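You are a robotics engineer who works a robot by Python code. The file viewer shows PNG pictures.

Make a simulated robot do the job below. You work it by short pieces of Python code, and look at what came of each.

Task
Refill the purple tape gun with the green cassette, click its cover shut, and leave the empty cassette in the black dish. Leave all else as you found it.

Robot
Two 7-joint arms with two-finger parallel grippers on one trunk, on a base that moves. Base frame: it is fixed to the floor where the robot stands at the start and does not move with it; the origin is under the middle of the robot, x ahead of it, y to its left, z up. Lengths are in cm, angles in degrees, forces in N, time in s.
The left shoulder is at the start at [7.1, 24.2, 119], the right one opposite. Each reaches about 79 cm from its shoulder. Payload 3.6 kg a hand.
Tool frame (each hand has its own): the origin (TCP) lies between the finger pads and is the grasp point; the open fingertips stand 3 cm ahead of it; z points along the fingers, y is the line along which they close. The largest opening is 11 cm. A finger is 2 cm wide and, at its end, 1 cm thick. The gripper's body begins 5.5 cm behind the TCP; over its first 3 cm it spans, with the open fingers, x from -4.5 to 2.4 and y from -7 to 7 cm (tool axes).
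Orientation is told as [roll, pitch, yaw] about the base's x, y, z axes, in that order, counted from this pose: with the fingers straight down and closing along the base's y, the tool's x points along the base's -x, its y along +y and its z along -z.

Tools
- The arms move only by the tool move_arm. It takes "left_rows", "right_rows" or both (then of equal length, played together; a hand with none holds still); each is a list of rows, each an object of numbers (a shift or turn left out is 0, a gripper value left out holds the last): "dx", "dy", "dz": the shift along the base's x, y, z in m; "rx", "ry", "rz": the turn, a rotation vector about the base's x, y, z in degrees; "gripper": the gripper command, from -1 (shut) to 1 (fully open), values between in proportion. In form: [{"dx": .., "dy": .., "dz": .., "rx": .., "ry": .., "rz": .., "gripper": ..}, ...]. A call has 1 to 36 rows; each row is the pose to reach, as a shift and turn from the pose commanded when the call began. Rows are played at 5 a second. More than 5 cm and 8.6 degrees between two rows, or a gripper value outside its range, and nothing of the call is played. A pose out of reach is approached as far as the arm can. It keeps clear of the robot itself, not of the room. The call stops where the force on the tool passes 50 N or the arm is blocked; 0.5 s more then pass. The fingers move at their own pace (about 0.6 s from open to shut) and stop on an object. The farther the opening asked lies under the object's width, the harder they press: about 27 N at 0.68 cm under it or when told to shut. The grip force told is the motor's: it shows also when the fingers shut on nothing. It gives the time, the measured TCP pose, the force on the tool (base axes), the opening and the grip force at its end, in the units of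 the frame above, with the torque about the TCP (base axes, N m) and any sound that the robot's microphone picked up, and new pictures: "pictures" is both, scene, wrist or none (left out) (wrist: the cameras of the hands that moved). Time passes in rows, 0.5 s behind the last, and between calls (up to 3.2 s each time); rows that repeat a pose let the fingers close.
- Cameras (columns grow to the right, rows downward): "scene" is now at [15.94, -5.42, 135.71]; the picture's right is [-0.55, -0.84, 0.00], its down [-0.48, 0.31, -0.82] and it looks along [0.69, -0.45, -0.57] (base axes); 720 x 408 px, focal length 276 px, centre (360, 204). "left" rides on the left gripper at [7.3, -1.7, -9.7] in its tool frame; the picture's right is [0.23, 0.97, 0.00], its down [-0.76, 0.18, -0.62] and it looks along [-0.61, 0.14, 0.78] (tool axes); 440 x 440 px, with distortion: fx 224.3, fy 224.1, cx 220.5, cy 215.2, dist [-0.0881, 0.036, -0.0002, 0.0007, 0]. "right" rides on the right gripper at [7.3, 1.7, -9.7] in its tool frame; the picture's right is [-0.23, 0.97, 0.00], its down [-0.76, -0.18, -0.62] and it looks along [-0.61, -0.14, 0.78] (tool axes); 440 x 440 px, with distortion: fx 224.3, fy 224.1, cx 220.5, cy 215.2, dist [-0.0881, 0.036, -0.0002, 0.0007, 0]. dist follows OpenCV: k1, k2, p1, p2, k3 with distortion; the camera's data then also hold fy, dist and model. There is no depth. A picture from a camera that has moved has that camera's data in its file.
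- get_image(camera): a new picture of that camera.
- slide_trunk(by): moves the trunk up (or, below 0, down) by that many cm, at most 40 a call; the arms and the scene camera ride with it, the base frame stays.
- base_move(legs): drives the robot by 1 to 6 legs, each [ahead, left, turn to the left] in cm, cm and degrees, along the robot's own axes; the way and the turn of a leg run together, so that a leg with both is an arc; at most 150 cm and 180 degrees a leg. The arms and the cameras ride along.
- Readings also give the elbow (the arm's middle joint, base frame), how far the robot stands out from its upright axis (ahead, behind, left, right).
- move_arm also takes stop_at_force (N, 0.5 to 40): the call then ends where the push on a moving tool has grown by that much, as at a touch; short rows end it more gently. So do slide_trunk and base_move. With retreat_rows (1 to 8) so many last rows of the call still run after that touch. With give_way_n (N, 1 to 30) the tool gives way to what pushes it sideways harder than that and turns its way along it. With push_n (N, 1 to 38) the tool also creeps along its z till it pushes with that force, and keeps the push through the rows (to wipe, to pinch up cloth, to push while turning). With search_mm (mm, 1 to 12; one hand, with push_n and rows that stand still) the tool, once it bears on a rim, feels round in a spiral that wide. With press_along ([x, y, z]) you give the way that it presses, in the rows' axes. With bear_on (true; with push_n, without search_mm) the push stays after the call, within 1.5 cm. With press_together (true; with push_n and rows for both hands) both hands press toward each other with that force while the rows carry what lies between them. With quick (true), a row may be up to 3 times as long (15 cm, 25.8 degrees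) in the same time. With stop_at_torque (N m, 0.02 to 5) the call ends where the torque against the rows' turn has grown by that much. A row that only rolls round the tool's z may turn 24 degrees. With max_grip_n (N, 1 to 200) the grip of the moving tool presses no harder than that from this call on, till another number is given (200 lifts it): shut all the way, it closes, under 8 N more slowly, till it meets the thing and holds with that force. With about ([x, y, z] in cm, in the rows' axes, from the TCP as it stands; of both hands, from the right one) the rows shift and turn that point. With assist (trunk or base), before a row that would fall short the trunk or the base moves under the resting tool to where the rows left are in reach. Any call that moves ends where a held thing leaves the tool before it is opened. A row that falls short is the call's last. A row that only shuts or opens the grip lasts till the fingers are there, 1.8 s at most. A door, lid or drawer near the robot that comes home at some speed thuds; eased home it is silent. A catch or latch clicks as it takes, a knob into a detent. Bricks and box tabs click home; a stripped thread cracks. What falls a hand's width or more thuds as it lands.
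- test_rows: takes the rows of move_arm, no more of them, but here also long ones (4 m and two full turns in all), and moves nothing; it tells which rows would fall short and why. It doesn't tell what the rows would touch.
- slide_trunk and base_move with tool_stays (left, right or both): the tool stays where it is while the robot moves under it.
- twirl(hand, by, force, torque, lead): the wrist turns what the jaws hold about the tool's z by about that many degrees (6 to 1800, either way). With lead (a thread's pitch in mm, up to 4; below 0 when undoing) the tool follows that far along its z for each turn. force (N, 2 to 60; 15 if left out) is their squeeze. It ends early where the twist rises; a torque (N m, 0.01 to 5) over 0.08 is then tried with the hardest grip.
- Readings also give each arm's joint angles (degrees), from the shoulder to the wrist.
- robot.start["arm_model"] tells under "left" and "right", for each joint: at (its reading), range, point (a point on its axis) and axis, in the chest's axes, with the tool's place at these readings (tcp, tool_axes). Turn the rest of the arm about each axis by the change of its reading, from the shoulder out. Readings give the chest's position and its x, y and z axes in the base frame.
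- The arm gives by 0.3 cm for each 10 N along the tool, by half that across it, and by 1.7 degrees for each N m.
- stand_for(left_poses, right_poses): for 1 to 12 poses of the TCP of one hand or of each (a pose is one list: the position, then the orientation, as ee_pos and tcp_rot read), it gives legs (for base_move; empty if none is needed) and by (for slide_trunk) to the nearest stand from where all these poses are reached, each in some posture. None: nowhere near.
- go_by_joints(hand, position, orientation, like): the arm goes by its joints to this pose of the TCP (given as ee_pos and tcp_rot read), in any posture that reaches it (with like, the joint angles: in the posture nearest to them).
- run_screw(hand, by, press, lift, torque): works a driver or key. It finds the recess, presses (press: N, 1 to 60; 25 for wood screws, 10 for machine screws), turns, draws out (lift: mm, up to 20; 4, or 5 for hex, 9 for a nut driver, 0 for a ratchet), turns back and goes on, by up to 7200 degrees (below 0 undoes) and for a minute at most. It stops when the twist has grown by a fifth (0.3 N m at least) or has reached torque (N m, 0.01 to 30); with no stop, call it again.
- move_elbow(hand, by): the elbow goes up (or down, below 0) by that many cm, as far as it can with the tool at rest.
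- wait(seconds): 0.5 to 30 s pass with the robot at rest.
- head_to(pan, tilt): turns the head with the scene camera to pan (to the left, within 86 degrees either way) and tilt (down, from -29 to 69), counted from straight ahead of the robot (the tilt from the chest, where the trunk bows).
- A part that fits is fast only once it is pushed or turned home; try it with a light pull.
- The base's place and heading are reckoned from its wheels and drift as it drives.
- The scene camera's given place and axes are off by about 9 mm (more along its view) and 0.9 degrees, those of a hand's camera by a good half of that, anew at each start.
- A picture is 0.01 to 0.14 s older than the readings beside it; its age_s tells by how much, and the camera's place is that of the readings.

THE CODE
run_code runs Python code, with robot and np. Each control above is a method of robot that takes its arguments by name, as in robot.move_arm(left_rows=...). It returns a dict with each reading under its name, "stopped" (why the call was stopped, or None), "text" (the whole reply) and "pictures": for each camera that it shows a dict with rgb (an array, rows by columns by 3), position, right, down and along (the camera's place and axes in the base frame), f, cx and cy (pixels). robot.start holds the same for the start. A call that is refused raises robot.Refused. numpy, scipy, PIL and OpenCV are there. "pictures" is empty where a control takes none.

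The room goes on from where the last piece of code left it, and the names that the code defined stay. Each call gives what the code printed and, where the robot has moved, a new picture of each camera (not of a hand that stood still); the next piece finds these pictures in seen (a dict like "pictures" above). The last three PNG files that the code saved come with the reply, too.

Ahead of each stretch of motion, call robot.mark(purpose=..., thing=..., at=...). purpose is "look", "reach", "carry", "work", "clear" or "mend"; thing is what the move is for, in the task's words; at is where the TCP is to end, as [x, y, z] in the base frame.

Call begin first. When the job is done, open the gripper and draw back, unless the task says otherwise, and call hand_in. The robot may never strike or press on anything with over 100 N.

Request:
begin()

```text
The code runs in /workdir/runs/start0.
t: 0.0
left_ee_pos: [46.47, -1.88, 101.35]
left_tcp_rot: [-0.1, -0.1, 0.1]
left_ft_force: [0.9, 0.0, 0.4]
left_torque: [0.0, -0.01, 0.01]
left_grip_width: 11.0
left_grasp_force: 0.1
left_joint angles: [96.9, 8.4, -85.7, 87.9, 126.8, -115.3, 117.8]
left_elbow: [38.36, 26.09, 118.39]
right_ee_pos: [30.58, -36.37, 111.93]
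right_tcp_rot: [0.0, 0.0, 0.0]
right_ft_force: [-1.0, -0.7, -0.3]
right_torque: [-0.01, 0.02, 0.0]
right_grip_width: 10.96
right_grasp_force: 0.0
right_joint angles: [22.8, 120.4, -2.6, 133.7, -88.0, 95.0, -172.5]
right_elbow: [5.82, -51.24, 134.78]
trunk travel left (down, up): [-30.6, 45.7]
robot x, y, heading: [0.23, -0.14, 0.0]
stands out: [52.3, 27.0, 31.5, 59.1]
chest position: [5.22, -0.02, 119.28]
chest axes: [[0.9898, 0.0, -0.1428], [0.0, 1.0, 0.0002], [0.1428, -0.0002, 0.9898]]
head pan, tilt: [-33.1, 34.6]
at 0 s; pictures: scene, right, left
```

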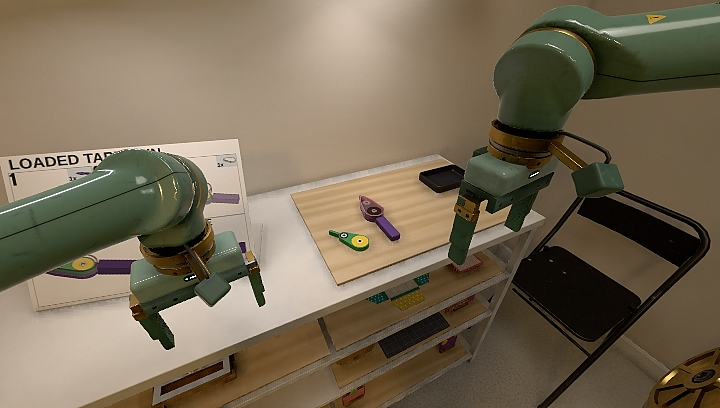

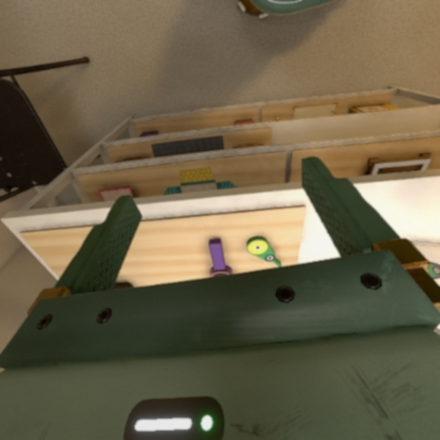

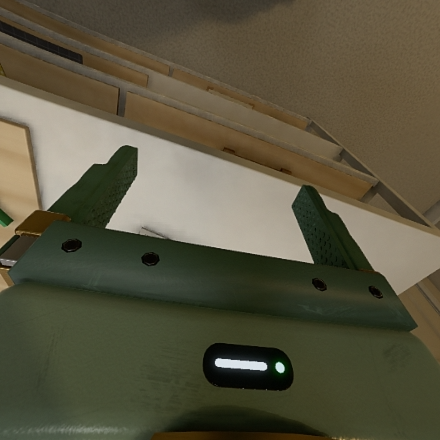

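```python
from PIL import Image
import cv2
S=robot.start
print(S.keys())
print(S['arm_model'])
for k,v in S['pictures'].items(): print(k,{a:b for a,b in v.items() if a!='rgb'})
def crop(p,box,sc,name):
    im=Image.fromarray(p['rgb']).crop(box); im=im.resize((int(im.width*sc),int(im.height*sc)),Image.LANCZOS); im.save(name)
p=S['pictures']['scene']
crop(p,(310,170,430,270),8,'a.png')
crop(p,(0,130,270,320),4,'b.png')
```

```text
dict_keys(['stopped', 'text', 't', 'left_ee_pos', 'left_tcp_rot', 'left_ft_force', 'left_torque', 'left_grip_width', 'left_grasp_force', 'left_joint angles', 'left_elbow', 'right_ee_pos', 'right_tcp_rot', 'right_ft_force', 'right_torque', 'right_grip_width', 'right_grasp_force', 'right_joint angles', 'right_elbow', 'trunk travel left (down, up)', 'robot x, y, heading', 'stands out', 'chest position', 'chest axes', 'head pan, tilt', 'pictures', 'arm_model'])
{'left': {'at': [96.85, 8.35, -85.75, 87.88, 126.81, -115.28, 117.77], 'range': [[-66.0, 170.0], [-23.0, 147.0], [-147.0, 147.0], [2.0, 144.0], [-164.0, 164.0], [-164.0, 164.0], [-172.0, 172.0]], 'point': [[1.94, 17.39, 0.02], [1.94, 24.19, 0.02], [11.14, 25.55, 1.12], [32.98, 25.85, 3.98], [37.41, 17.34, 5.19], [40.76, -1.86, 7.06], [41.54, -1.86, 1.62]], 'axis': [[0.0, -1.0, 0.0002], [-0.1197, 0.0002, 0.9928], [-0.9823, -0.1453, -0.1184], [0.1301, -0.0736, -0.9888], [-0.1711, 0.9806, -0.0955], [-0.8302, 0.4027, 0.3855], [-0.1429, 0.0001, 0.9897]], 'slides': [False, False, False, False, False, False, False], 'tcp': [43.47, -1.86, -11.74], 'tool_axes': [[-0.9897, -0.001, -0.1429], [-0.001, 1.0, -0.0002], [0.1429, -0.0001, -0.9897]]}, 'right': {'at': [22.76, 120.4, -2.61, 133.73, -87.95, 95.02, -172.46], 'range': [[-66.0, 170.0], [-23.0, 147.0], [-147.0, 147.0], [2.0, 144.0], [-164.0, 164.0],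 [-164.0, 164.0], [-172.0, 172.0]], 'point': [[1.94, -17.35, 0.02], [1.94, -24.15, 0.02], [0.11, -32.22, 4.39], [-1.44, -51.12, 15.61], [7.51, -47.65, 16.66], [23.42, -36.3, 15.31], [24.2, -36.3, 9.86]], 'axis': [[0.0, -1.0, 0.0002], [-0.922, 0.0, -0.3873], [-0.196, -0.8624, 0.4667], [-0.2917, 0.5057, 0.8119], [0.812, 0.5796, -0.0692], [-0.0404, 0.8585, -0.5112], [0.143, 0.0, -0.9897]], 'slides': [False, False, False, False, False, False, False], 'tcp': [26.13, -36.29, -3.5], 'tool_axes': [[-0.9897, 0.0007, -0.143], [0.0007, 1.0, 0.0001], [0.143, 0.0, -0.9897]]}}
scene {'position': array([ 15.94,  -5.42, 135.71]), 'right': array([-5.468e-01, -8.372e-01,  1.000e-04]), 'down': array([-0.4761,  0.3109, -0.8226]), 'along': array([ 0.6887, -0.4499, -0.5686]), 'f': 276.5, 'cx': 360.0, 'cy': 204.0, 'age_s': 0.038}
right {'position': array([ 23.29, -34.62, 121.83]), 'right': array([0.2286, 0.9735, 0.0011]), 'down': array([ 0.7614, -0.1795,  0.6228]), 'along': array([ 0.6065, -0.1415, -0.7824]), 'f': 224.3, 'cx': 220.5, 'cy': 215.2, 'fy': 224.1, 'dist': array([-0.0881,  0.036 , -0.0002,  0.0007,  0.    ]), 'model': 'radial', 'age_s': 0.026}
left {'position': array([ 39.22,  -3.62, 111.09]), 'right': array([-2.279e-01,  9.737e-01, -5.000e-04]), 'down': array([0.7616, 0.1785, 0.623 ]), 'along': array([ 0.6067,  0.1416, -0.7822]), 'f': 224.3, 'cx': 220.5, 'cy': 215.2, 'fy': 224.1, 'dist': array([-0.0881,  0.036 , -0.0002,  0.0007,  0.    ]), 'model': 'radial', 'age_s': 0.028}
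at 0 s; pictures: a.png, b.png
```

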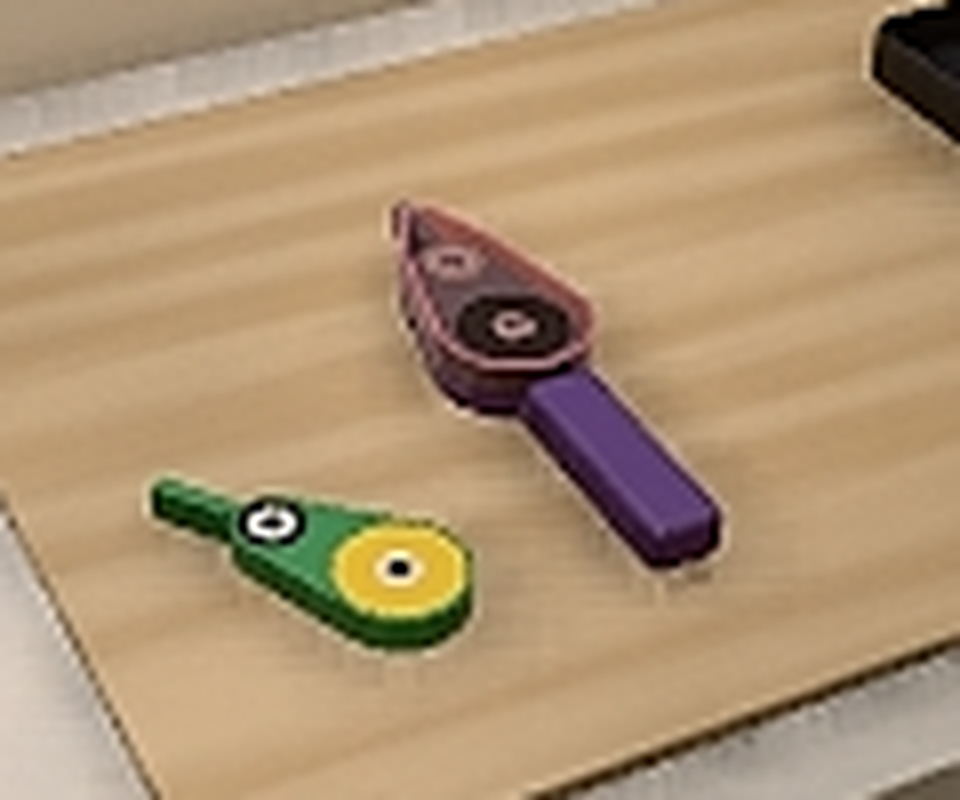

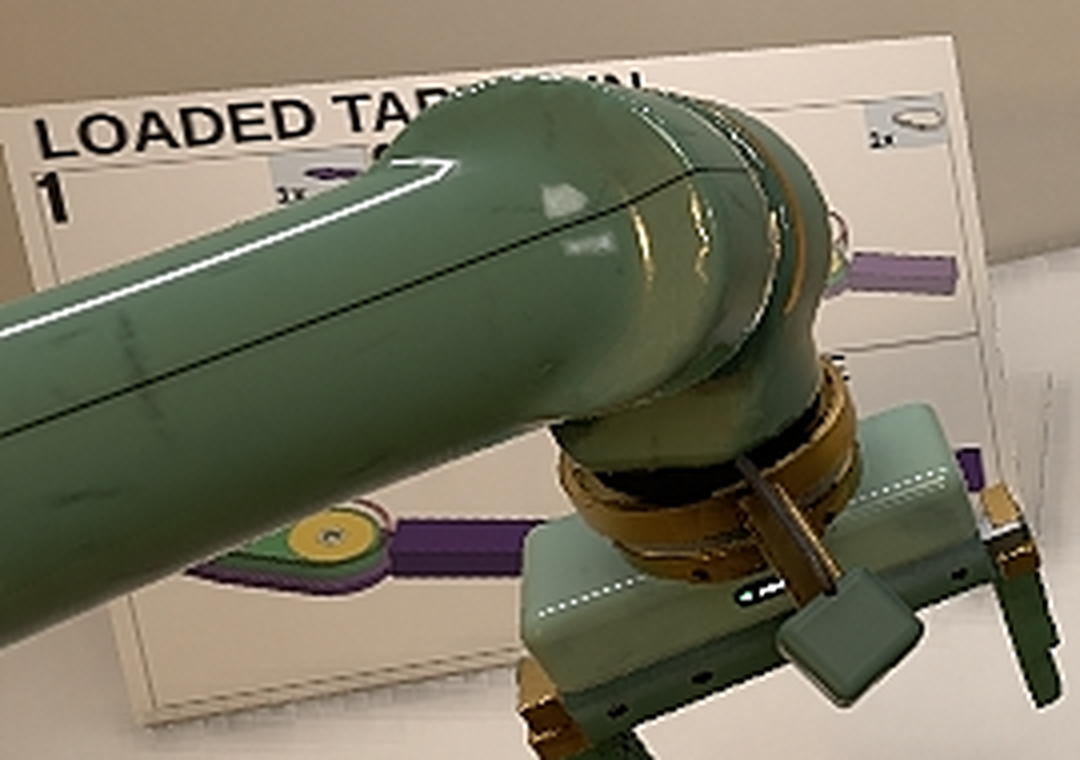

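```python
from scipy.spatial.transform import Rotation as R
np.set_printoptions(precision=2,suppress=True)
def ray(p,u,v):
    if 'dist' in p:
        K=np.array([[p['f'],0,p['cx']],[0,p['fy'],p['cy']],[0,0,1]])
        x,y=cv2.undistortPoints(np.array([[[u,v]]],float),K,np.array(p['dist']))[0,0]
    else: x,y=(u-p['cx'])/p['f'],(v-p['cy'])/p['f']
    d=x*np.array(p['right'])+y*np.array(p['down'])+np.array(p['along'])
    return np.array(p['position']),d/np.linalg.norm(d)
def onz(p,u,v,z):
    o,d=ray(p,u,v); return o+d*(z-o[2])/d[2]
def tri(*obs):
    A=np.zeros((3,3));b=np.zeros(3);rs=[ray(*o) for o in obs]
    for o,d in rs:
        M=np.eye(3)-np.outer(d,d);A+=M;b+=M@o
    X=np.linalg.solve(A,b)
    return X,[np.linalg.norm(np.cross(X-o,d)) for o,d in rs]
def proj(p,X):
    X=np.atleast_2d(X)-np.array(p['position'])
    c=np.stack([X@p['right'],X@p['down'],X@p['along']],1)
    if 'dist' in p:
        K=np.array([[p['f'],0,p['cx']],[0,p['fy'],p['cy']],[0,0,1]])
        return cv2.projectPoints(c,np.zeros(3),np.zeros(3),K,np.array(p['dist']))[0][:,0]
    return c[:,:2]/c[:,2:]*p['f']+[p['cx'],p['cy']]
s0=S['pictures']['scene'];r0=S['pictures']['right'];l0=S['pictures']['left']
crop(r0,(180,190,320,300),7,'a.png')
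print(tri((s0,360,240.5),(r0,258,247)))
print(tri((s0,395,236),(r0,215,240)))
print(tri((s0,337,285),(r0,305,206),(l0,27,126)))
```

```text
(array([ 60.93, -34.8 ,  87.11]), [np.float64(0.054411811187899485), np.float64(0.05441181118791465)])
(array([ 57.59, -43.89,  86.41]), [np.float64(0.20502745267863792), np.float64(0.2050274526786675)])
(array([ 52.16, -23.7 ,  85.82]), [np.float64(0.6206634321813953), np.float64(0.6613797604214907), np.float64(0.8755411450683176)])
at 0 s; pictures: a.png
```

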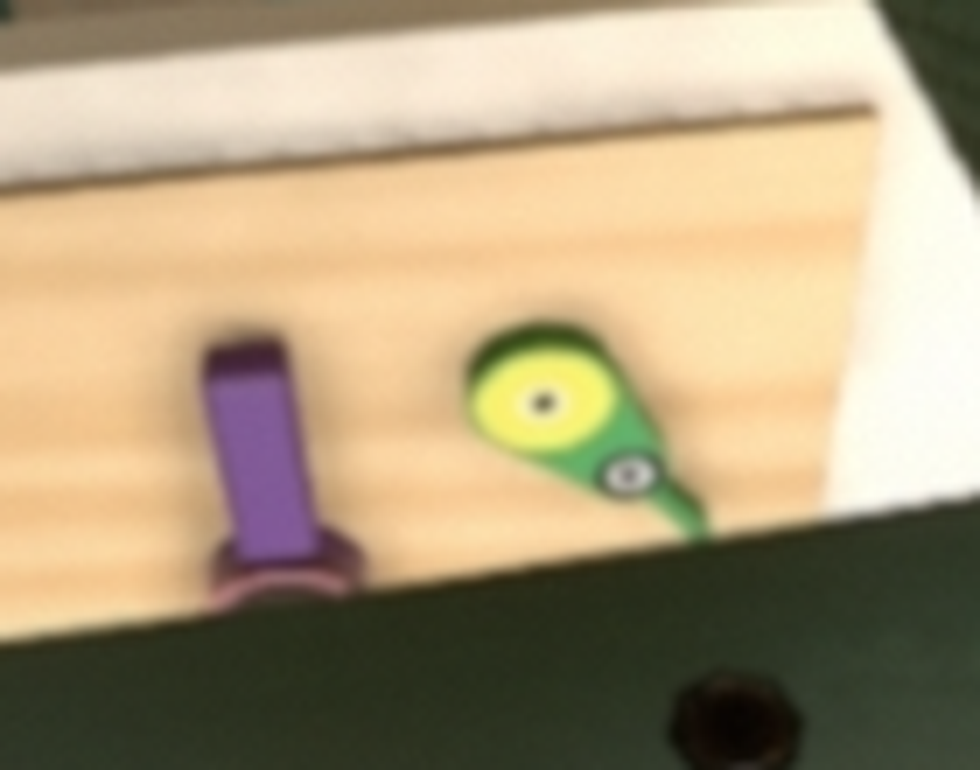

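```python
for n,(u,v,z) in dict(hub=(310+513/8,170+325/8,87.5),hub2=(310+453/8,170+261/8,87.5),tip=(310+402/8,170+207/8,87.5),hend=(310+685/8,170+525/8,87),
  ghub=(360,240.9,86.7),ghub2=(310+271/8,170+522/8,86.7),gtip=(310+160/8,170+485/8,86.7),dish1=(419,174,87),dish2=(453,164,87),dish3=(437,189,87),
  sheetL=(36,311,84.5),sheetR=(256,275,84.5),b1=(290,194,85),b2=(337,285,85),b3=(445,158,85),c1=(545,218,84.5),c2=(320,314,84.5),c3=(50,408,84.5)).items(): print(n,onz(s0,u,v,z))
print(robot.test_rows(left_rows=[dict(dx=-0.12,dy=0.28,dz=0)])['text'])
```

```text
hub [ 69.15 -45.18  87.5 ]
hub2 [ 73.84 -45.69  87.5 ]
tip [ 78.12 -46.14  87.5 ]
hend [ 57.38 -43.81  87.  ]
ghub [ 61.11 -34.93  86.7 ]
ghub2 [ 65.34 -32.53  86.7 ]
gtip [ 69.06 -30.32  86.7 ]
dish1 [ 79.32 -72.72  87.  ]
dish2 [ 78.1  -89.55  87.  ]
dish3 [ 68.21 -70.49  87.  ]
sheetL [82.05 32.19 84.5 ]
sheetR [66.64 -9.04 84.5 ]
b1 [ 95.4  -28.87  85.  ]
b2 [ 53.19 -23.53  85.  ]
b3 [ 86.39 -94.57  85.  ]
c1 [ 41.01 -88.87  84.5 ]
c2 [ 49.   -17.14  84.5 ]
c3 [57.34 25.86 84.5 ]
every row is in reach
at 0 s; pictures: scene
```

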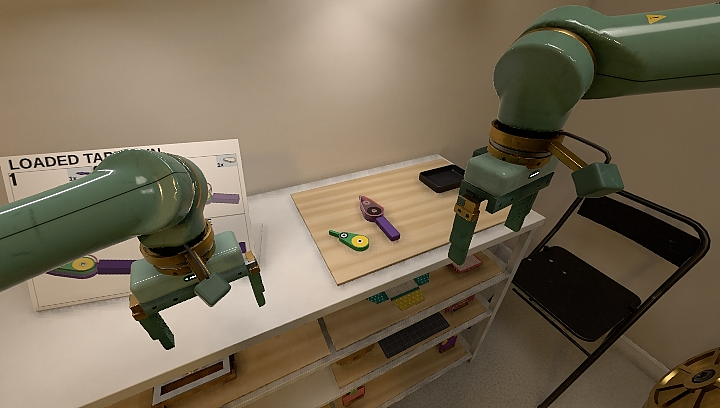

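```python
def smooth(n): 
    t=np.arange(1,n+1)/n; return 0.5*t+0.5*(3*t**2-2*t**3)
robot.mark(purpose="look",thing="instruction sheet of the tape gun",at=[39.5,23.1,101.4])
r=robot.move_arm(left_rows=[dict(dx=-0.07*s,dy=0.25*s) for s in smooth(8)])
print(r['text'])
r=robot.head_to(pan=5,tilt=30)
sh=r['pictures']['scene']
crop(sh,(220,110,480,300),5,'a.png')
```

```text
t: 2.1
left_ee_pos: [39.46, 23.16, 101.3]
left_tcp_rot: [-0.2, -0.2, 0.0]
left_ft_force: [-0.5, -0.4, 0.3]
left_torque: [-0.03, 0.02, -0.01]
left_grip_width: 11.0
left_grasp_force: 0.1
left_joint angles: [94.4, 57.3, -82.7, 126.2, 129.4, -115.9, 107.4]
left_elbow: [26.37, 48.75, 118.17]
right_ee_pos: [30.58, -36.4, 111.94]
right_tcp_rot: [0.0, 0.0, -0.1]
right_ft_force: [0.7, 0.0, -0.5]
right_torque: [0.01, 0.01, 0.0]
right_grip_width: 10.96
right_grasp_force: 0.1
right_joint angles: [22.6, 120.3, -2.7, 133.7, -88.0, 94.9, -172.4]
right_elbow: [6.19, -51.26, 134.71]
left joints allow a turn about the tool's z of: [310.0, -70.0]
trunk travel left (down, up): [-30.6, 45.7]
robot x, y, heading: [0.23, -0.14, 0.0]
stands out: [45.0, 27.0, 55.3, 59.1]
chest position: [5.13, 0.06, 119.48]
chest axes: [[0.9899, 0.0, -0.142], [0.0001, 1.0, 0.0002], [0.142, -0.0002, 0.9899]]
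head pan, tilt: [-33.1, 34.6]
at 4 s; pictures: scene, left, a.png
```

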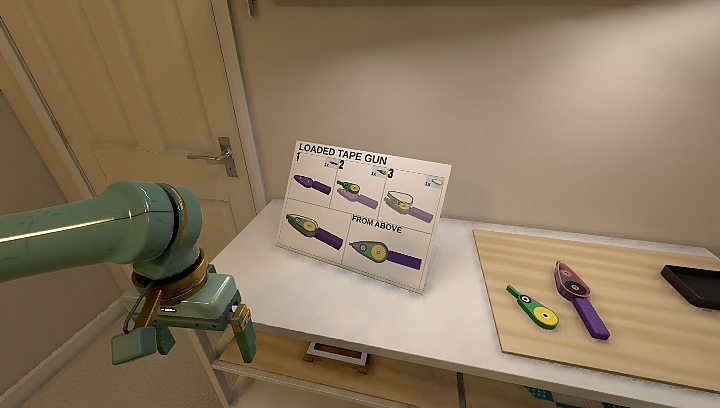

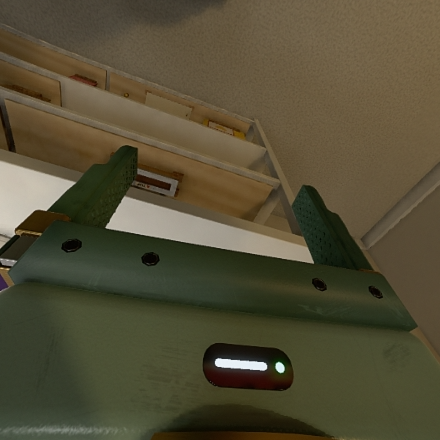

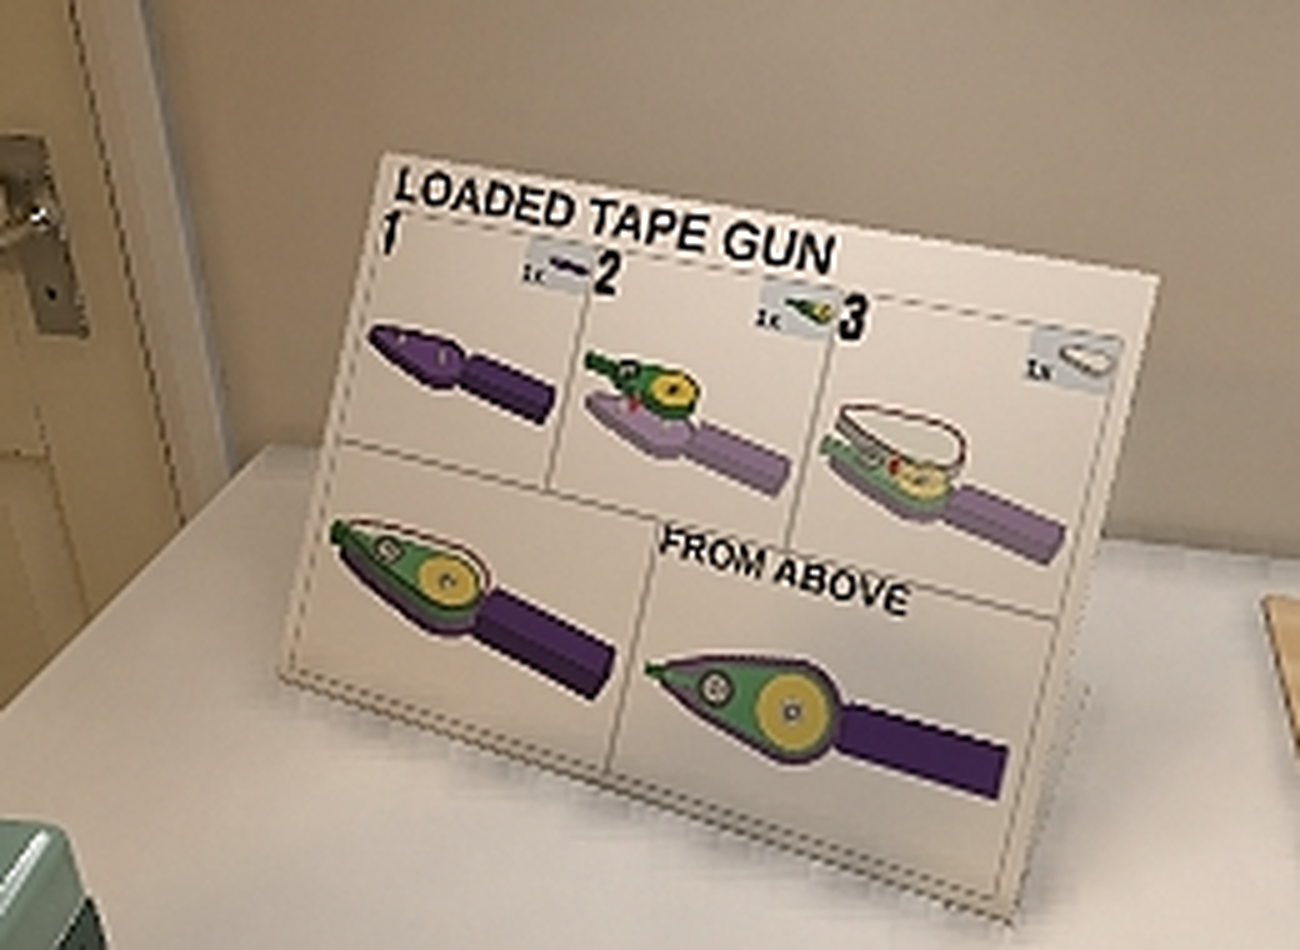

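```python
crop(sh,(285,160,445,230),9,'a.png')
crop(sh,(280,205,430,280),9,'b.png')
crop(sh,(495,250,625,350),9,'c.png')
```

```text
at 4 s; pictures: a.png, b.png, c.png
```

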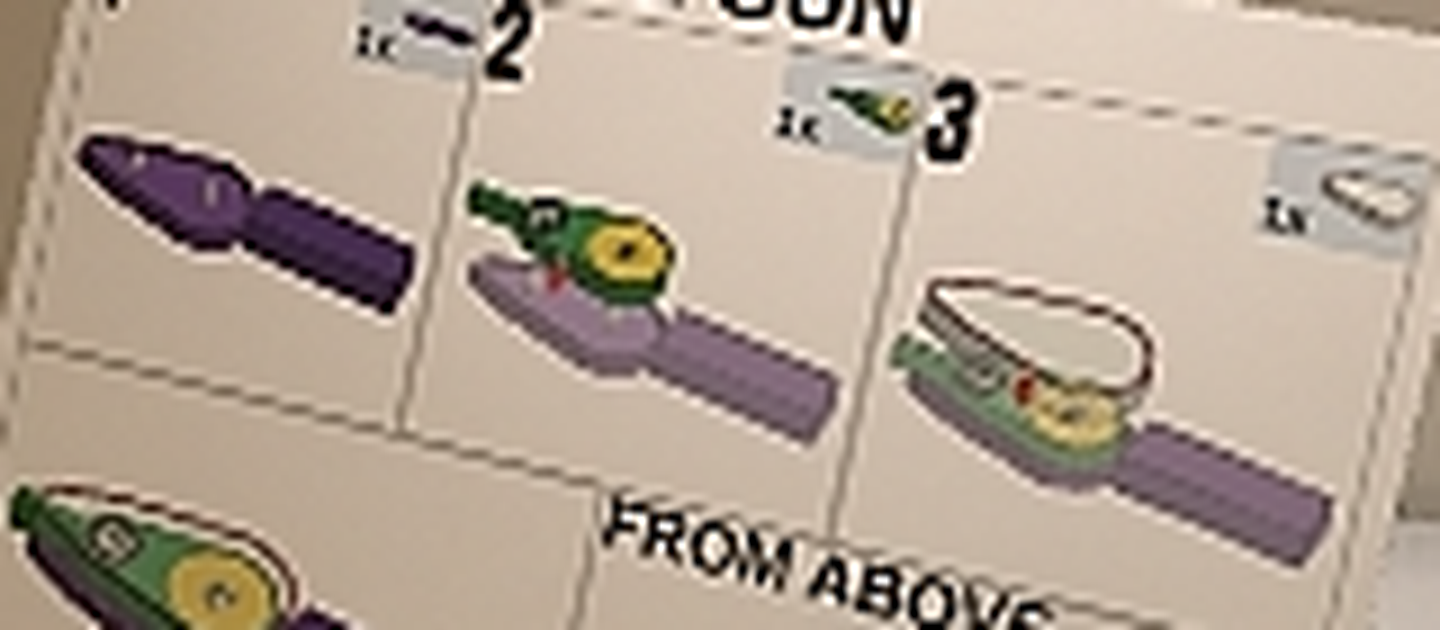

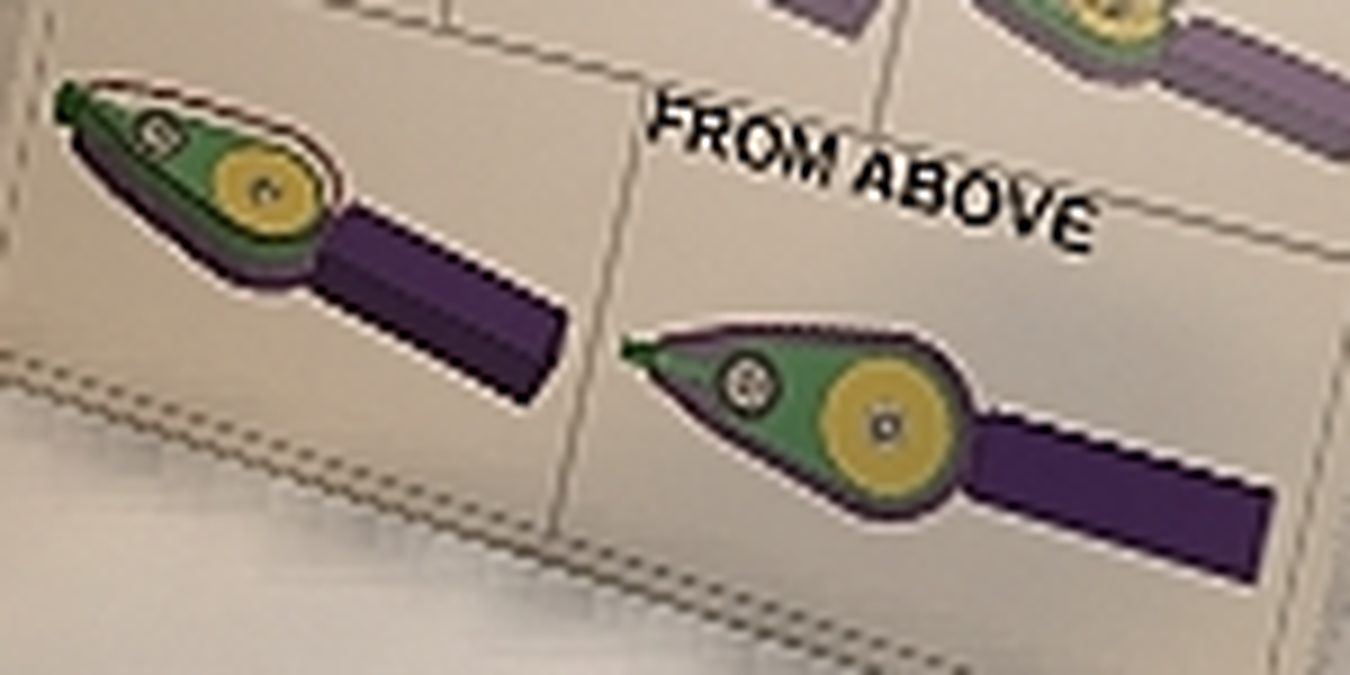

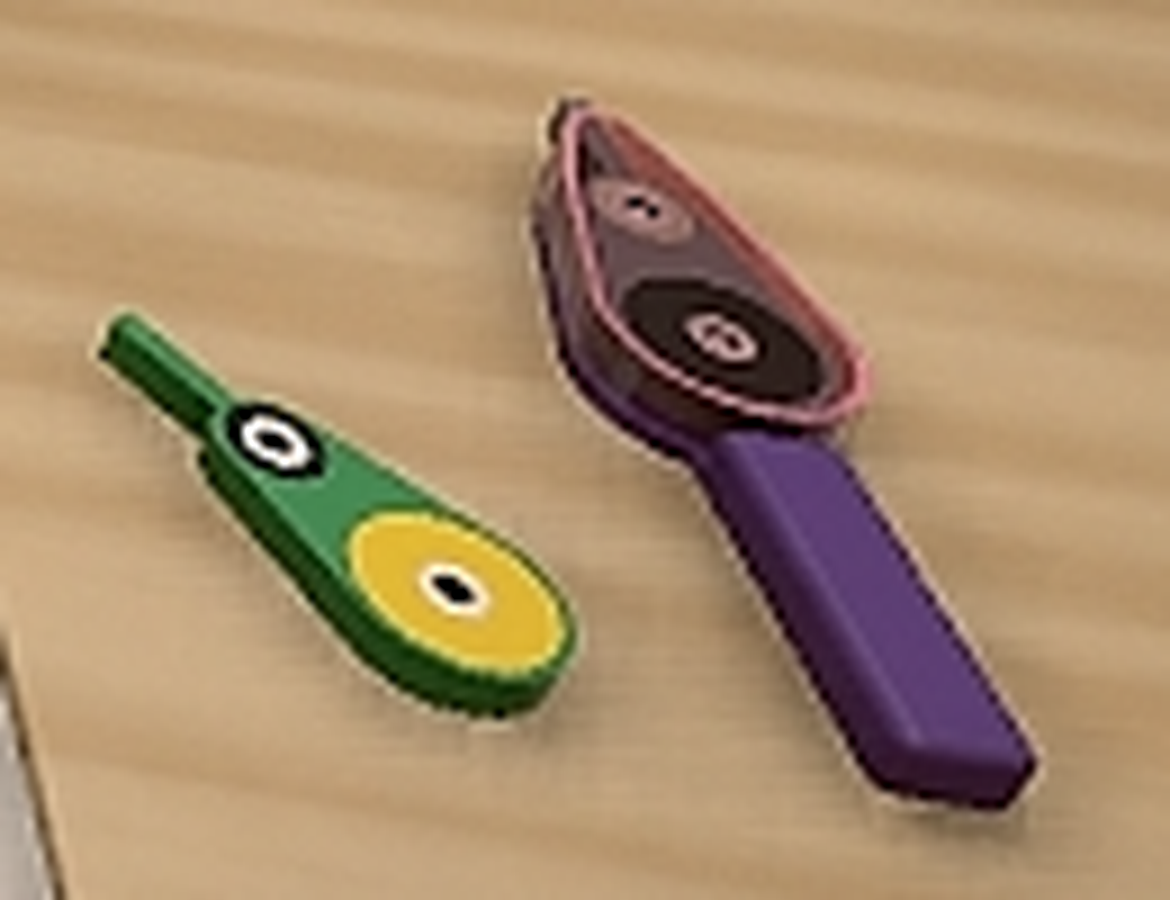

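```python
RP=[[69.2,-45.2,88.5,0,0,174],[69.2,-45.2,98,0,0,174],[61,-35,88,0,0,-150],[72,-79,89,0,0,174],[72,-79,97,0,0,174],[67,-59,88,0,0,174]]
for LP in ([[57.5,-43.8,87.7,0,55,174]],[[57.5,-43.8,87.7,0,-40,-6]]):
    a=robot.stand_for(left_poses=LP,right_poses=RP); print({k:v for k,v in a.items() if k!='pictures'})
RP0=[p[:5]+[p[5]-180 if p[5]>0 else p[5]+180] for p in RP]
a=robot.stand_for(left_poses=LP,right_poses=RP0); print({k:v for k,v in a.items() if k!='pictures'})
crop(sh,(90,170,280,380),5,'a.png')
crop(s0,(430,20,640,280),4,'b.png')
```

```text
{'stopped': None, 'text': 'legs: [[15.0, -37.5, 0.0], [0.0, 0.0, 15.0]]\nby: -10.0', 'legs': [[15.0, -37.5, 0.0], [0.0, 0.0, 15.0]], 'by': -10.0}
{'stopped': None, 'text': 'legs: [[15.0, -37.5, 0.0]]\nby: -20.0', 'legs': [[15.0, -37.5, 0.0]], 'by': -20.0}
{'stopped': None, 'text': 'legs: [[15.0, -37.5, 0.0]]\nby: -20.0', 'legs': [[15.0, -37.5, 0.0]], 'by': -20.0}
at 4 s; pictures: scene, a.png, b.png
```

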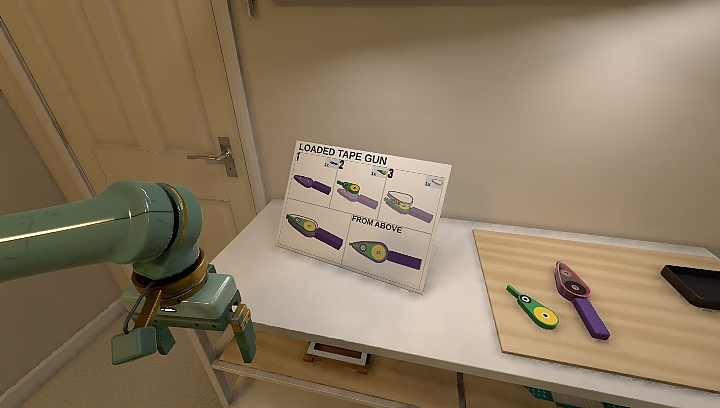

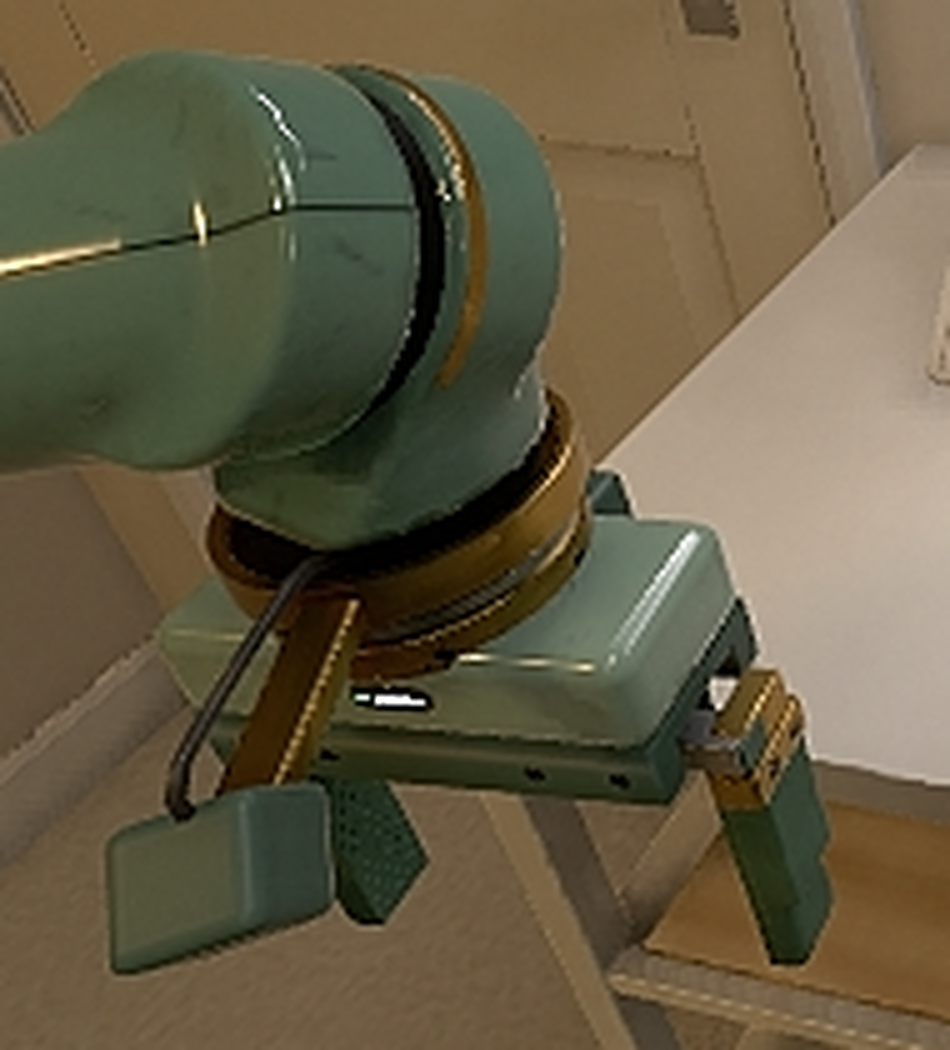

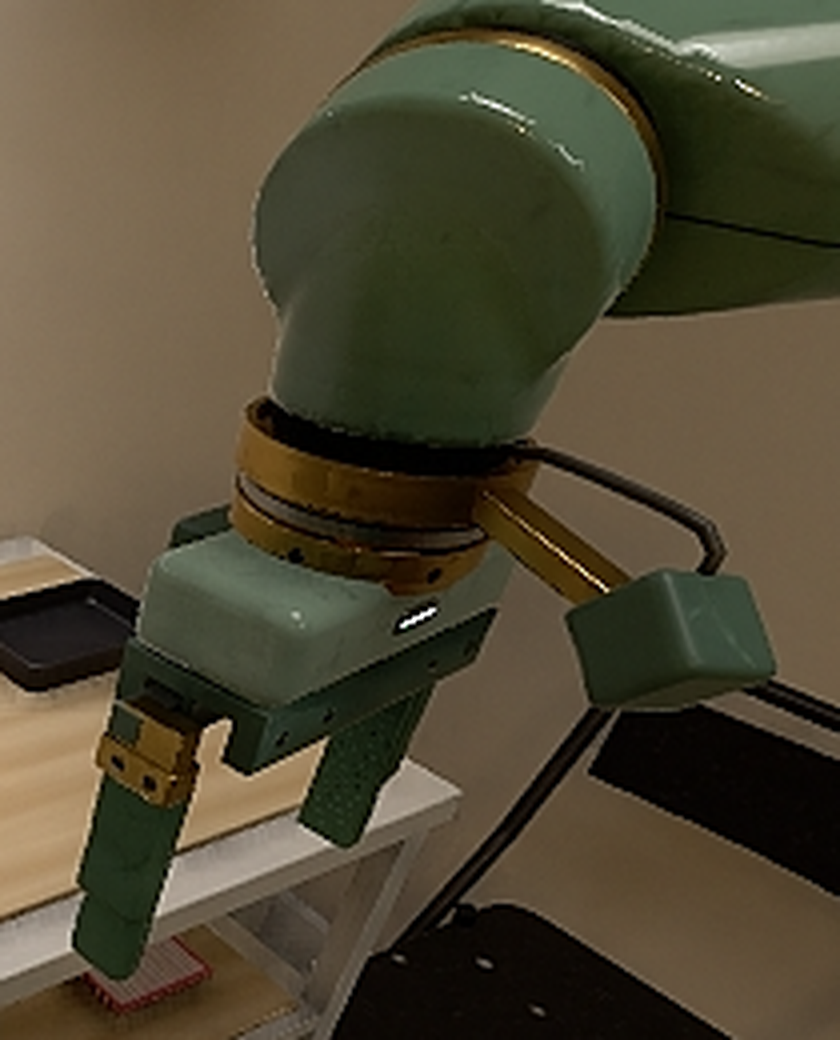

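```python
robot.mark(purpose="look",thing="floor beside the bench with the tape gun",at=[30.6,-36.4,111.9])
r=robot.head_to(pan=-35,tilt=62)
sf=r['pictures']['scene']
print({k:v for k,v in sf.items() if k!='rgb'})
im=sf['rgb'].copy(); im=cv2.resize(im,None,fx=2,fy=2,interpolation=cv2.INTER_CUBIC)
for x in range(0,61,10):
    for y in range(-120,41,20):
        u,v=proj(sf,[x,y,0])[0]*2
        if 0<u<1440 and 0<v<816: cv2.circle(im,(int(u),int(v)),2,(255,0,0),-1); cv2.putText(im,f"{x},{y}",(int(u)+3,int(v)),0,0.35,(255,255,0),1)
Image.fromarray(im).save('a.png')
```

```text
{'position': array([ 13.39,  -4.03, 131.67]), 'right': array([-0.57, -0.82,  0.  ]), 'down': array([-0.72,  0.51, -0.47]), 'along': array([ 0.38, -0.27, -0.88]), 'f': 276.5, 'cx': 360.0, 'cy': 204.0, 'age_s': 0.034}
at 5 s; pictures: scene, a.png
```

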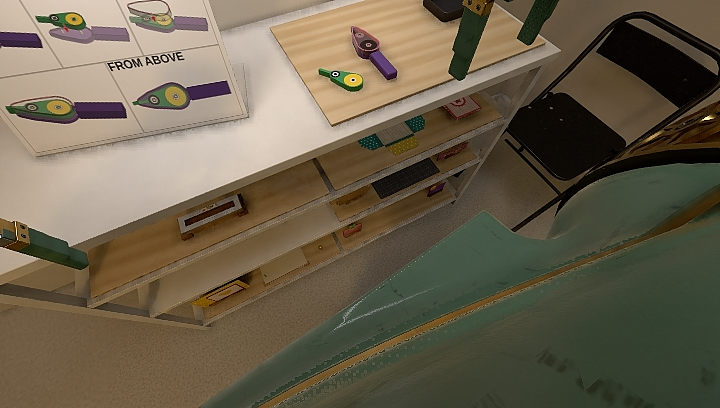

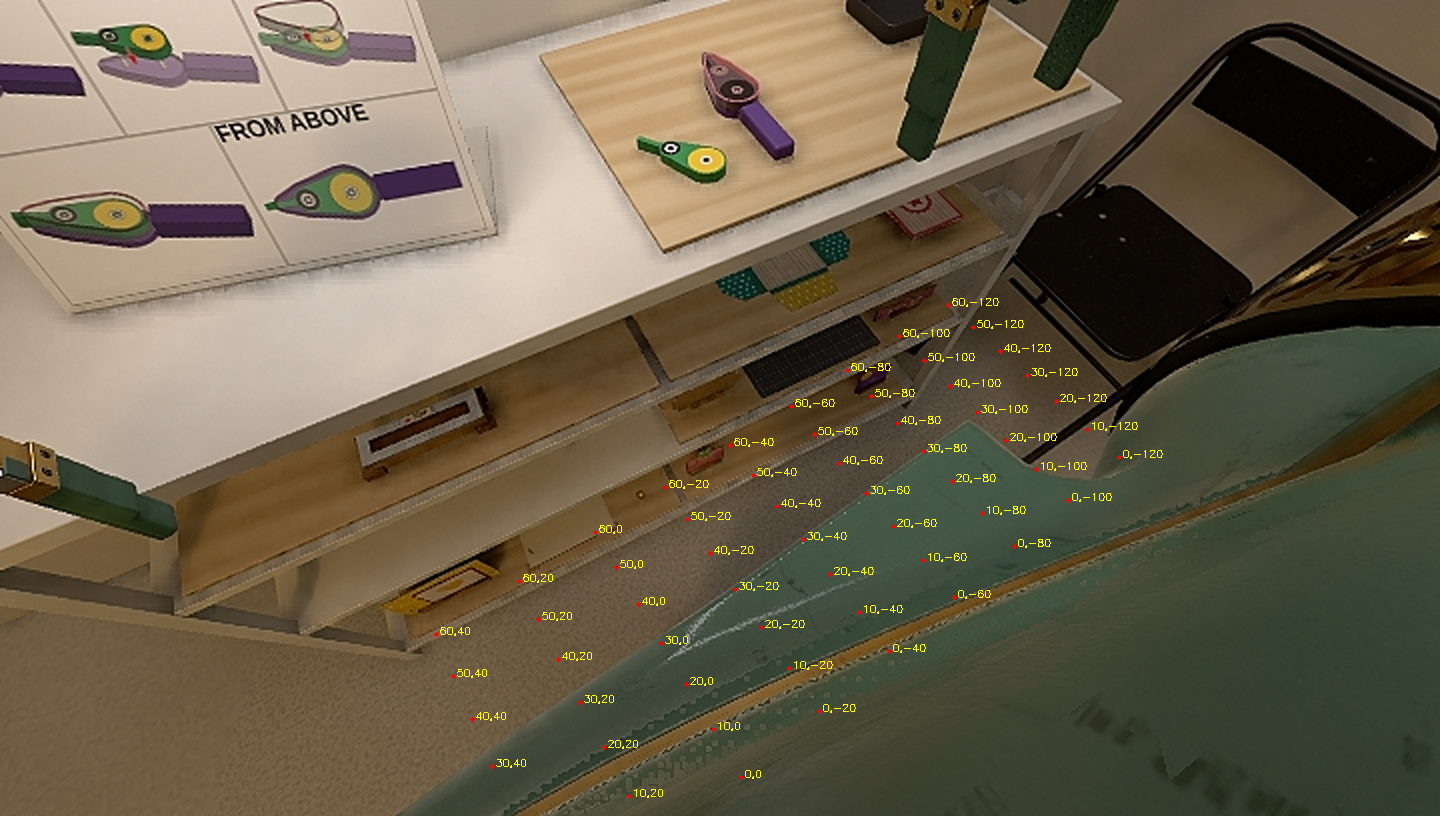

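```python
robot.mark(purpose="reach",thing="purple tape gun",at=[43.6,-75.4,111.9])
r=robot.base_move(legs=[[13,-39,0]])
print(r['stopped'])
r=robot.head_to(pan=-14,tilt=46)
print(r['text'])
last=r
s1=r['pictures']['scene']
crop(s1,(260,130,400,270),8,'a.png')
```

```text
None
t: 9.1
left_ee_pos: [52.51, -16.33, 101.36]
left_tcp_rot: [0.0, -0.1, -0.1]
left_ft_force: [0.3, 0.2, -0.4]
left_torque: [0.03, 0.01, 0.01]
left_grip_width: 11.0
left_grasp_force: 0.0
left_joint angles: [94.4, 57.2, -82.8, 126.0, 129.4, -116.0, 107.4]
left_elbow: [39.43, 9.28, 118.33]
right_ee_pos: [43.37, -75.82, 112.09]
right_tcp_rot: [-0.1, 0.0, -0.3]
right_ft_force: [0.7, 0.2, -0.6]
right_torque: [0.02, -0.01, -0.01]
right_grip_width: 10.96
right_grasp_force: 0.1
right_joint angles: [22.6, 120.3, -2.7, 133.7, -88.0, 94.9, -172.4]
right_elbow: [18.55, -90.67, 135.23]
trunk travel left (down, up): [-30.7, 45.7]
robot x, y, heading: [12.8, -39.41, -0.2]
stands out: [45.0, 30.3, 55.3, 59.1]
chest position: [18.15, -39.38, 119.26]
chest axes: [[0.9899, -0.0046, -0.142], [0.0046, 1.0, 0.0001], [0.142, -0.0007, 0.9899]]
head pan, tilt: [-13.9, 46.0]
at 9 s; pictures: scene, right, left, a.png
```

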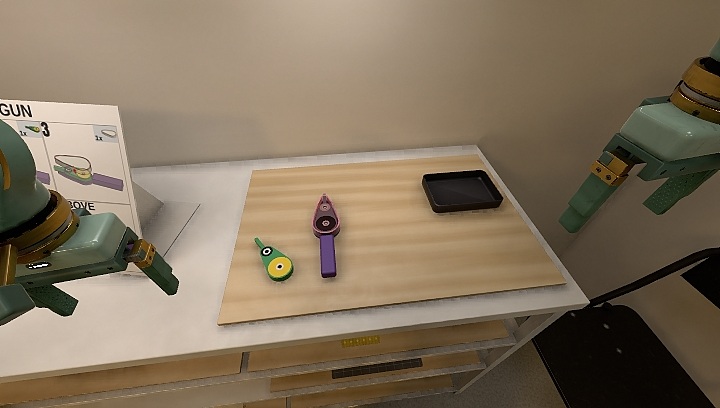

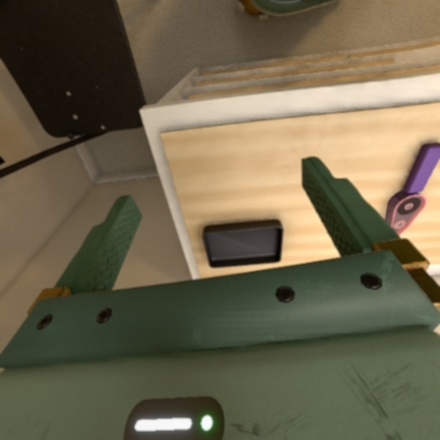

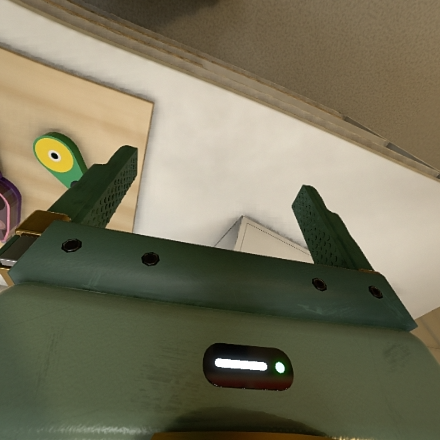

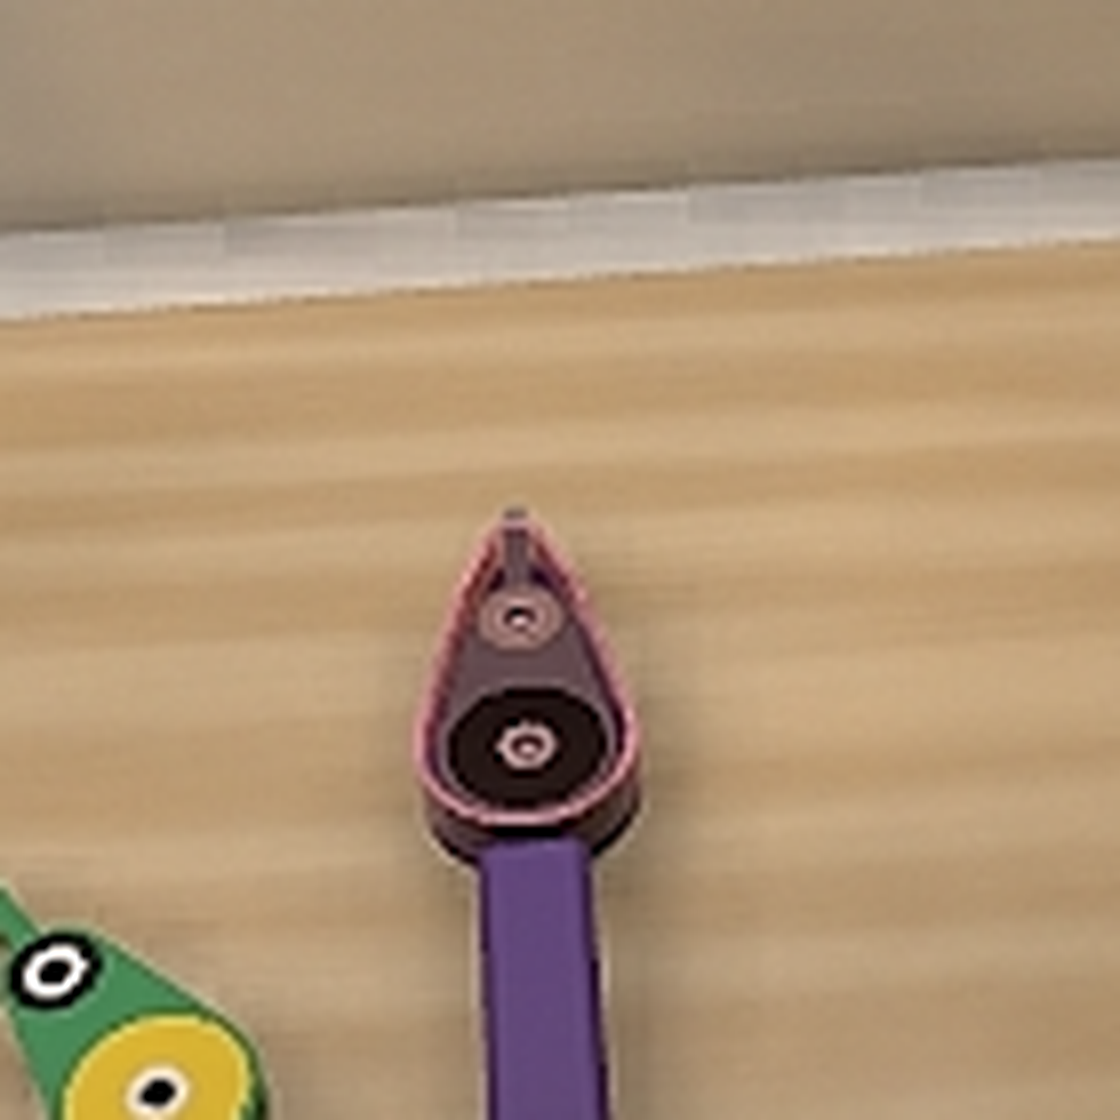

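```python
r1=seen['right'];l1=seen['left'];s1=seen['scene']
crop(s1,(240,180,360,290),9,'a.png')
crop(r1,(370,130,440,240),9,'b.png')
crop(l1,(0,90,170,260),6,'c.png')
def c2p(box,sc,x,y): return (box[0]+x/sc-0.5, box[1]+y/sc-0.5)
```

```text
at 9 s; pictures: a.png, b.png, c.png
```

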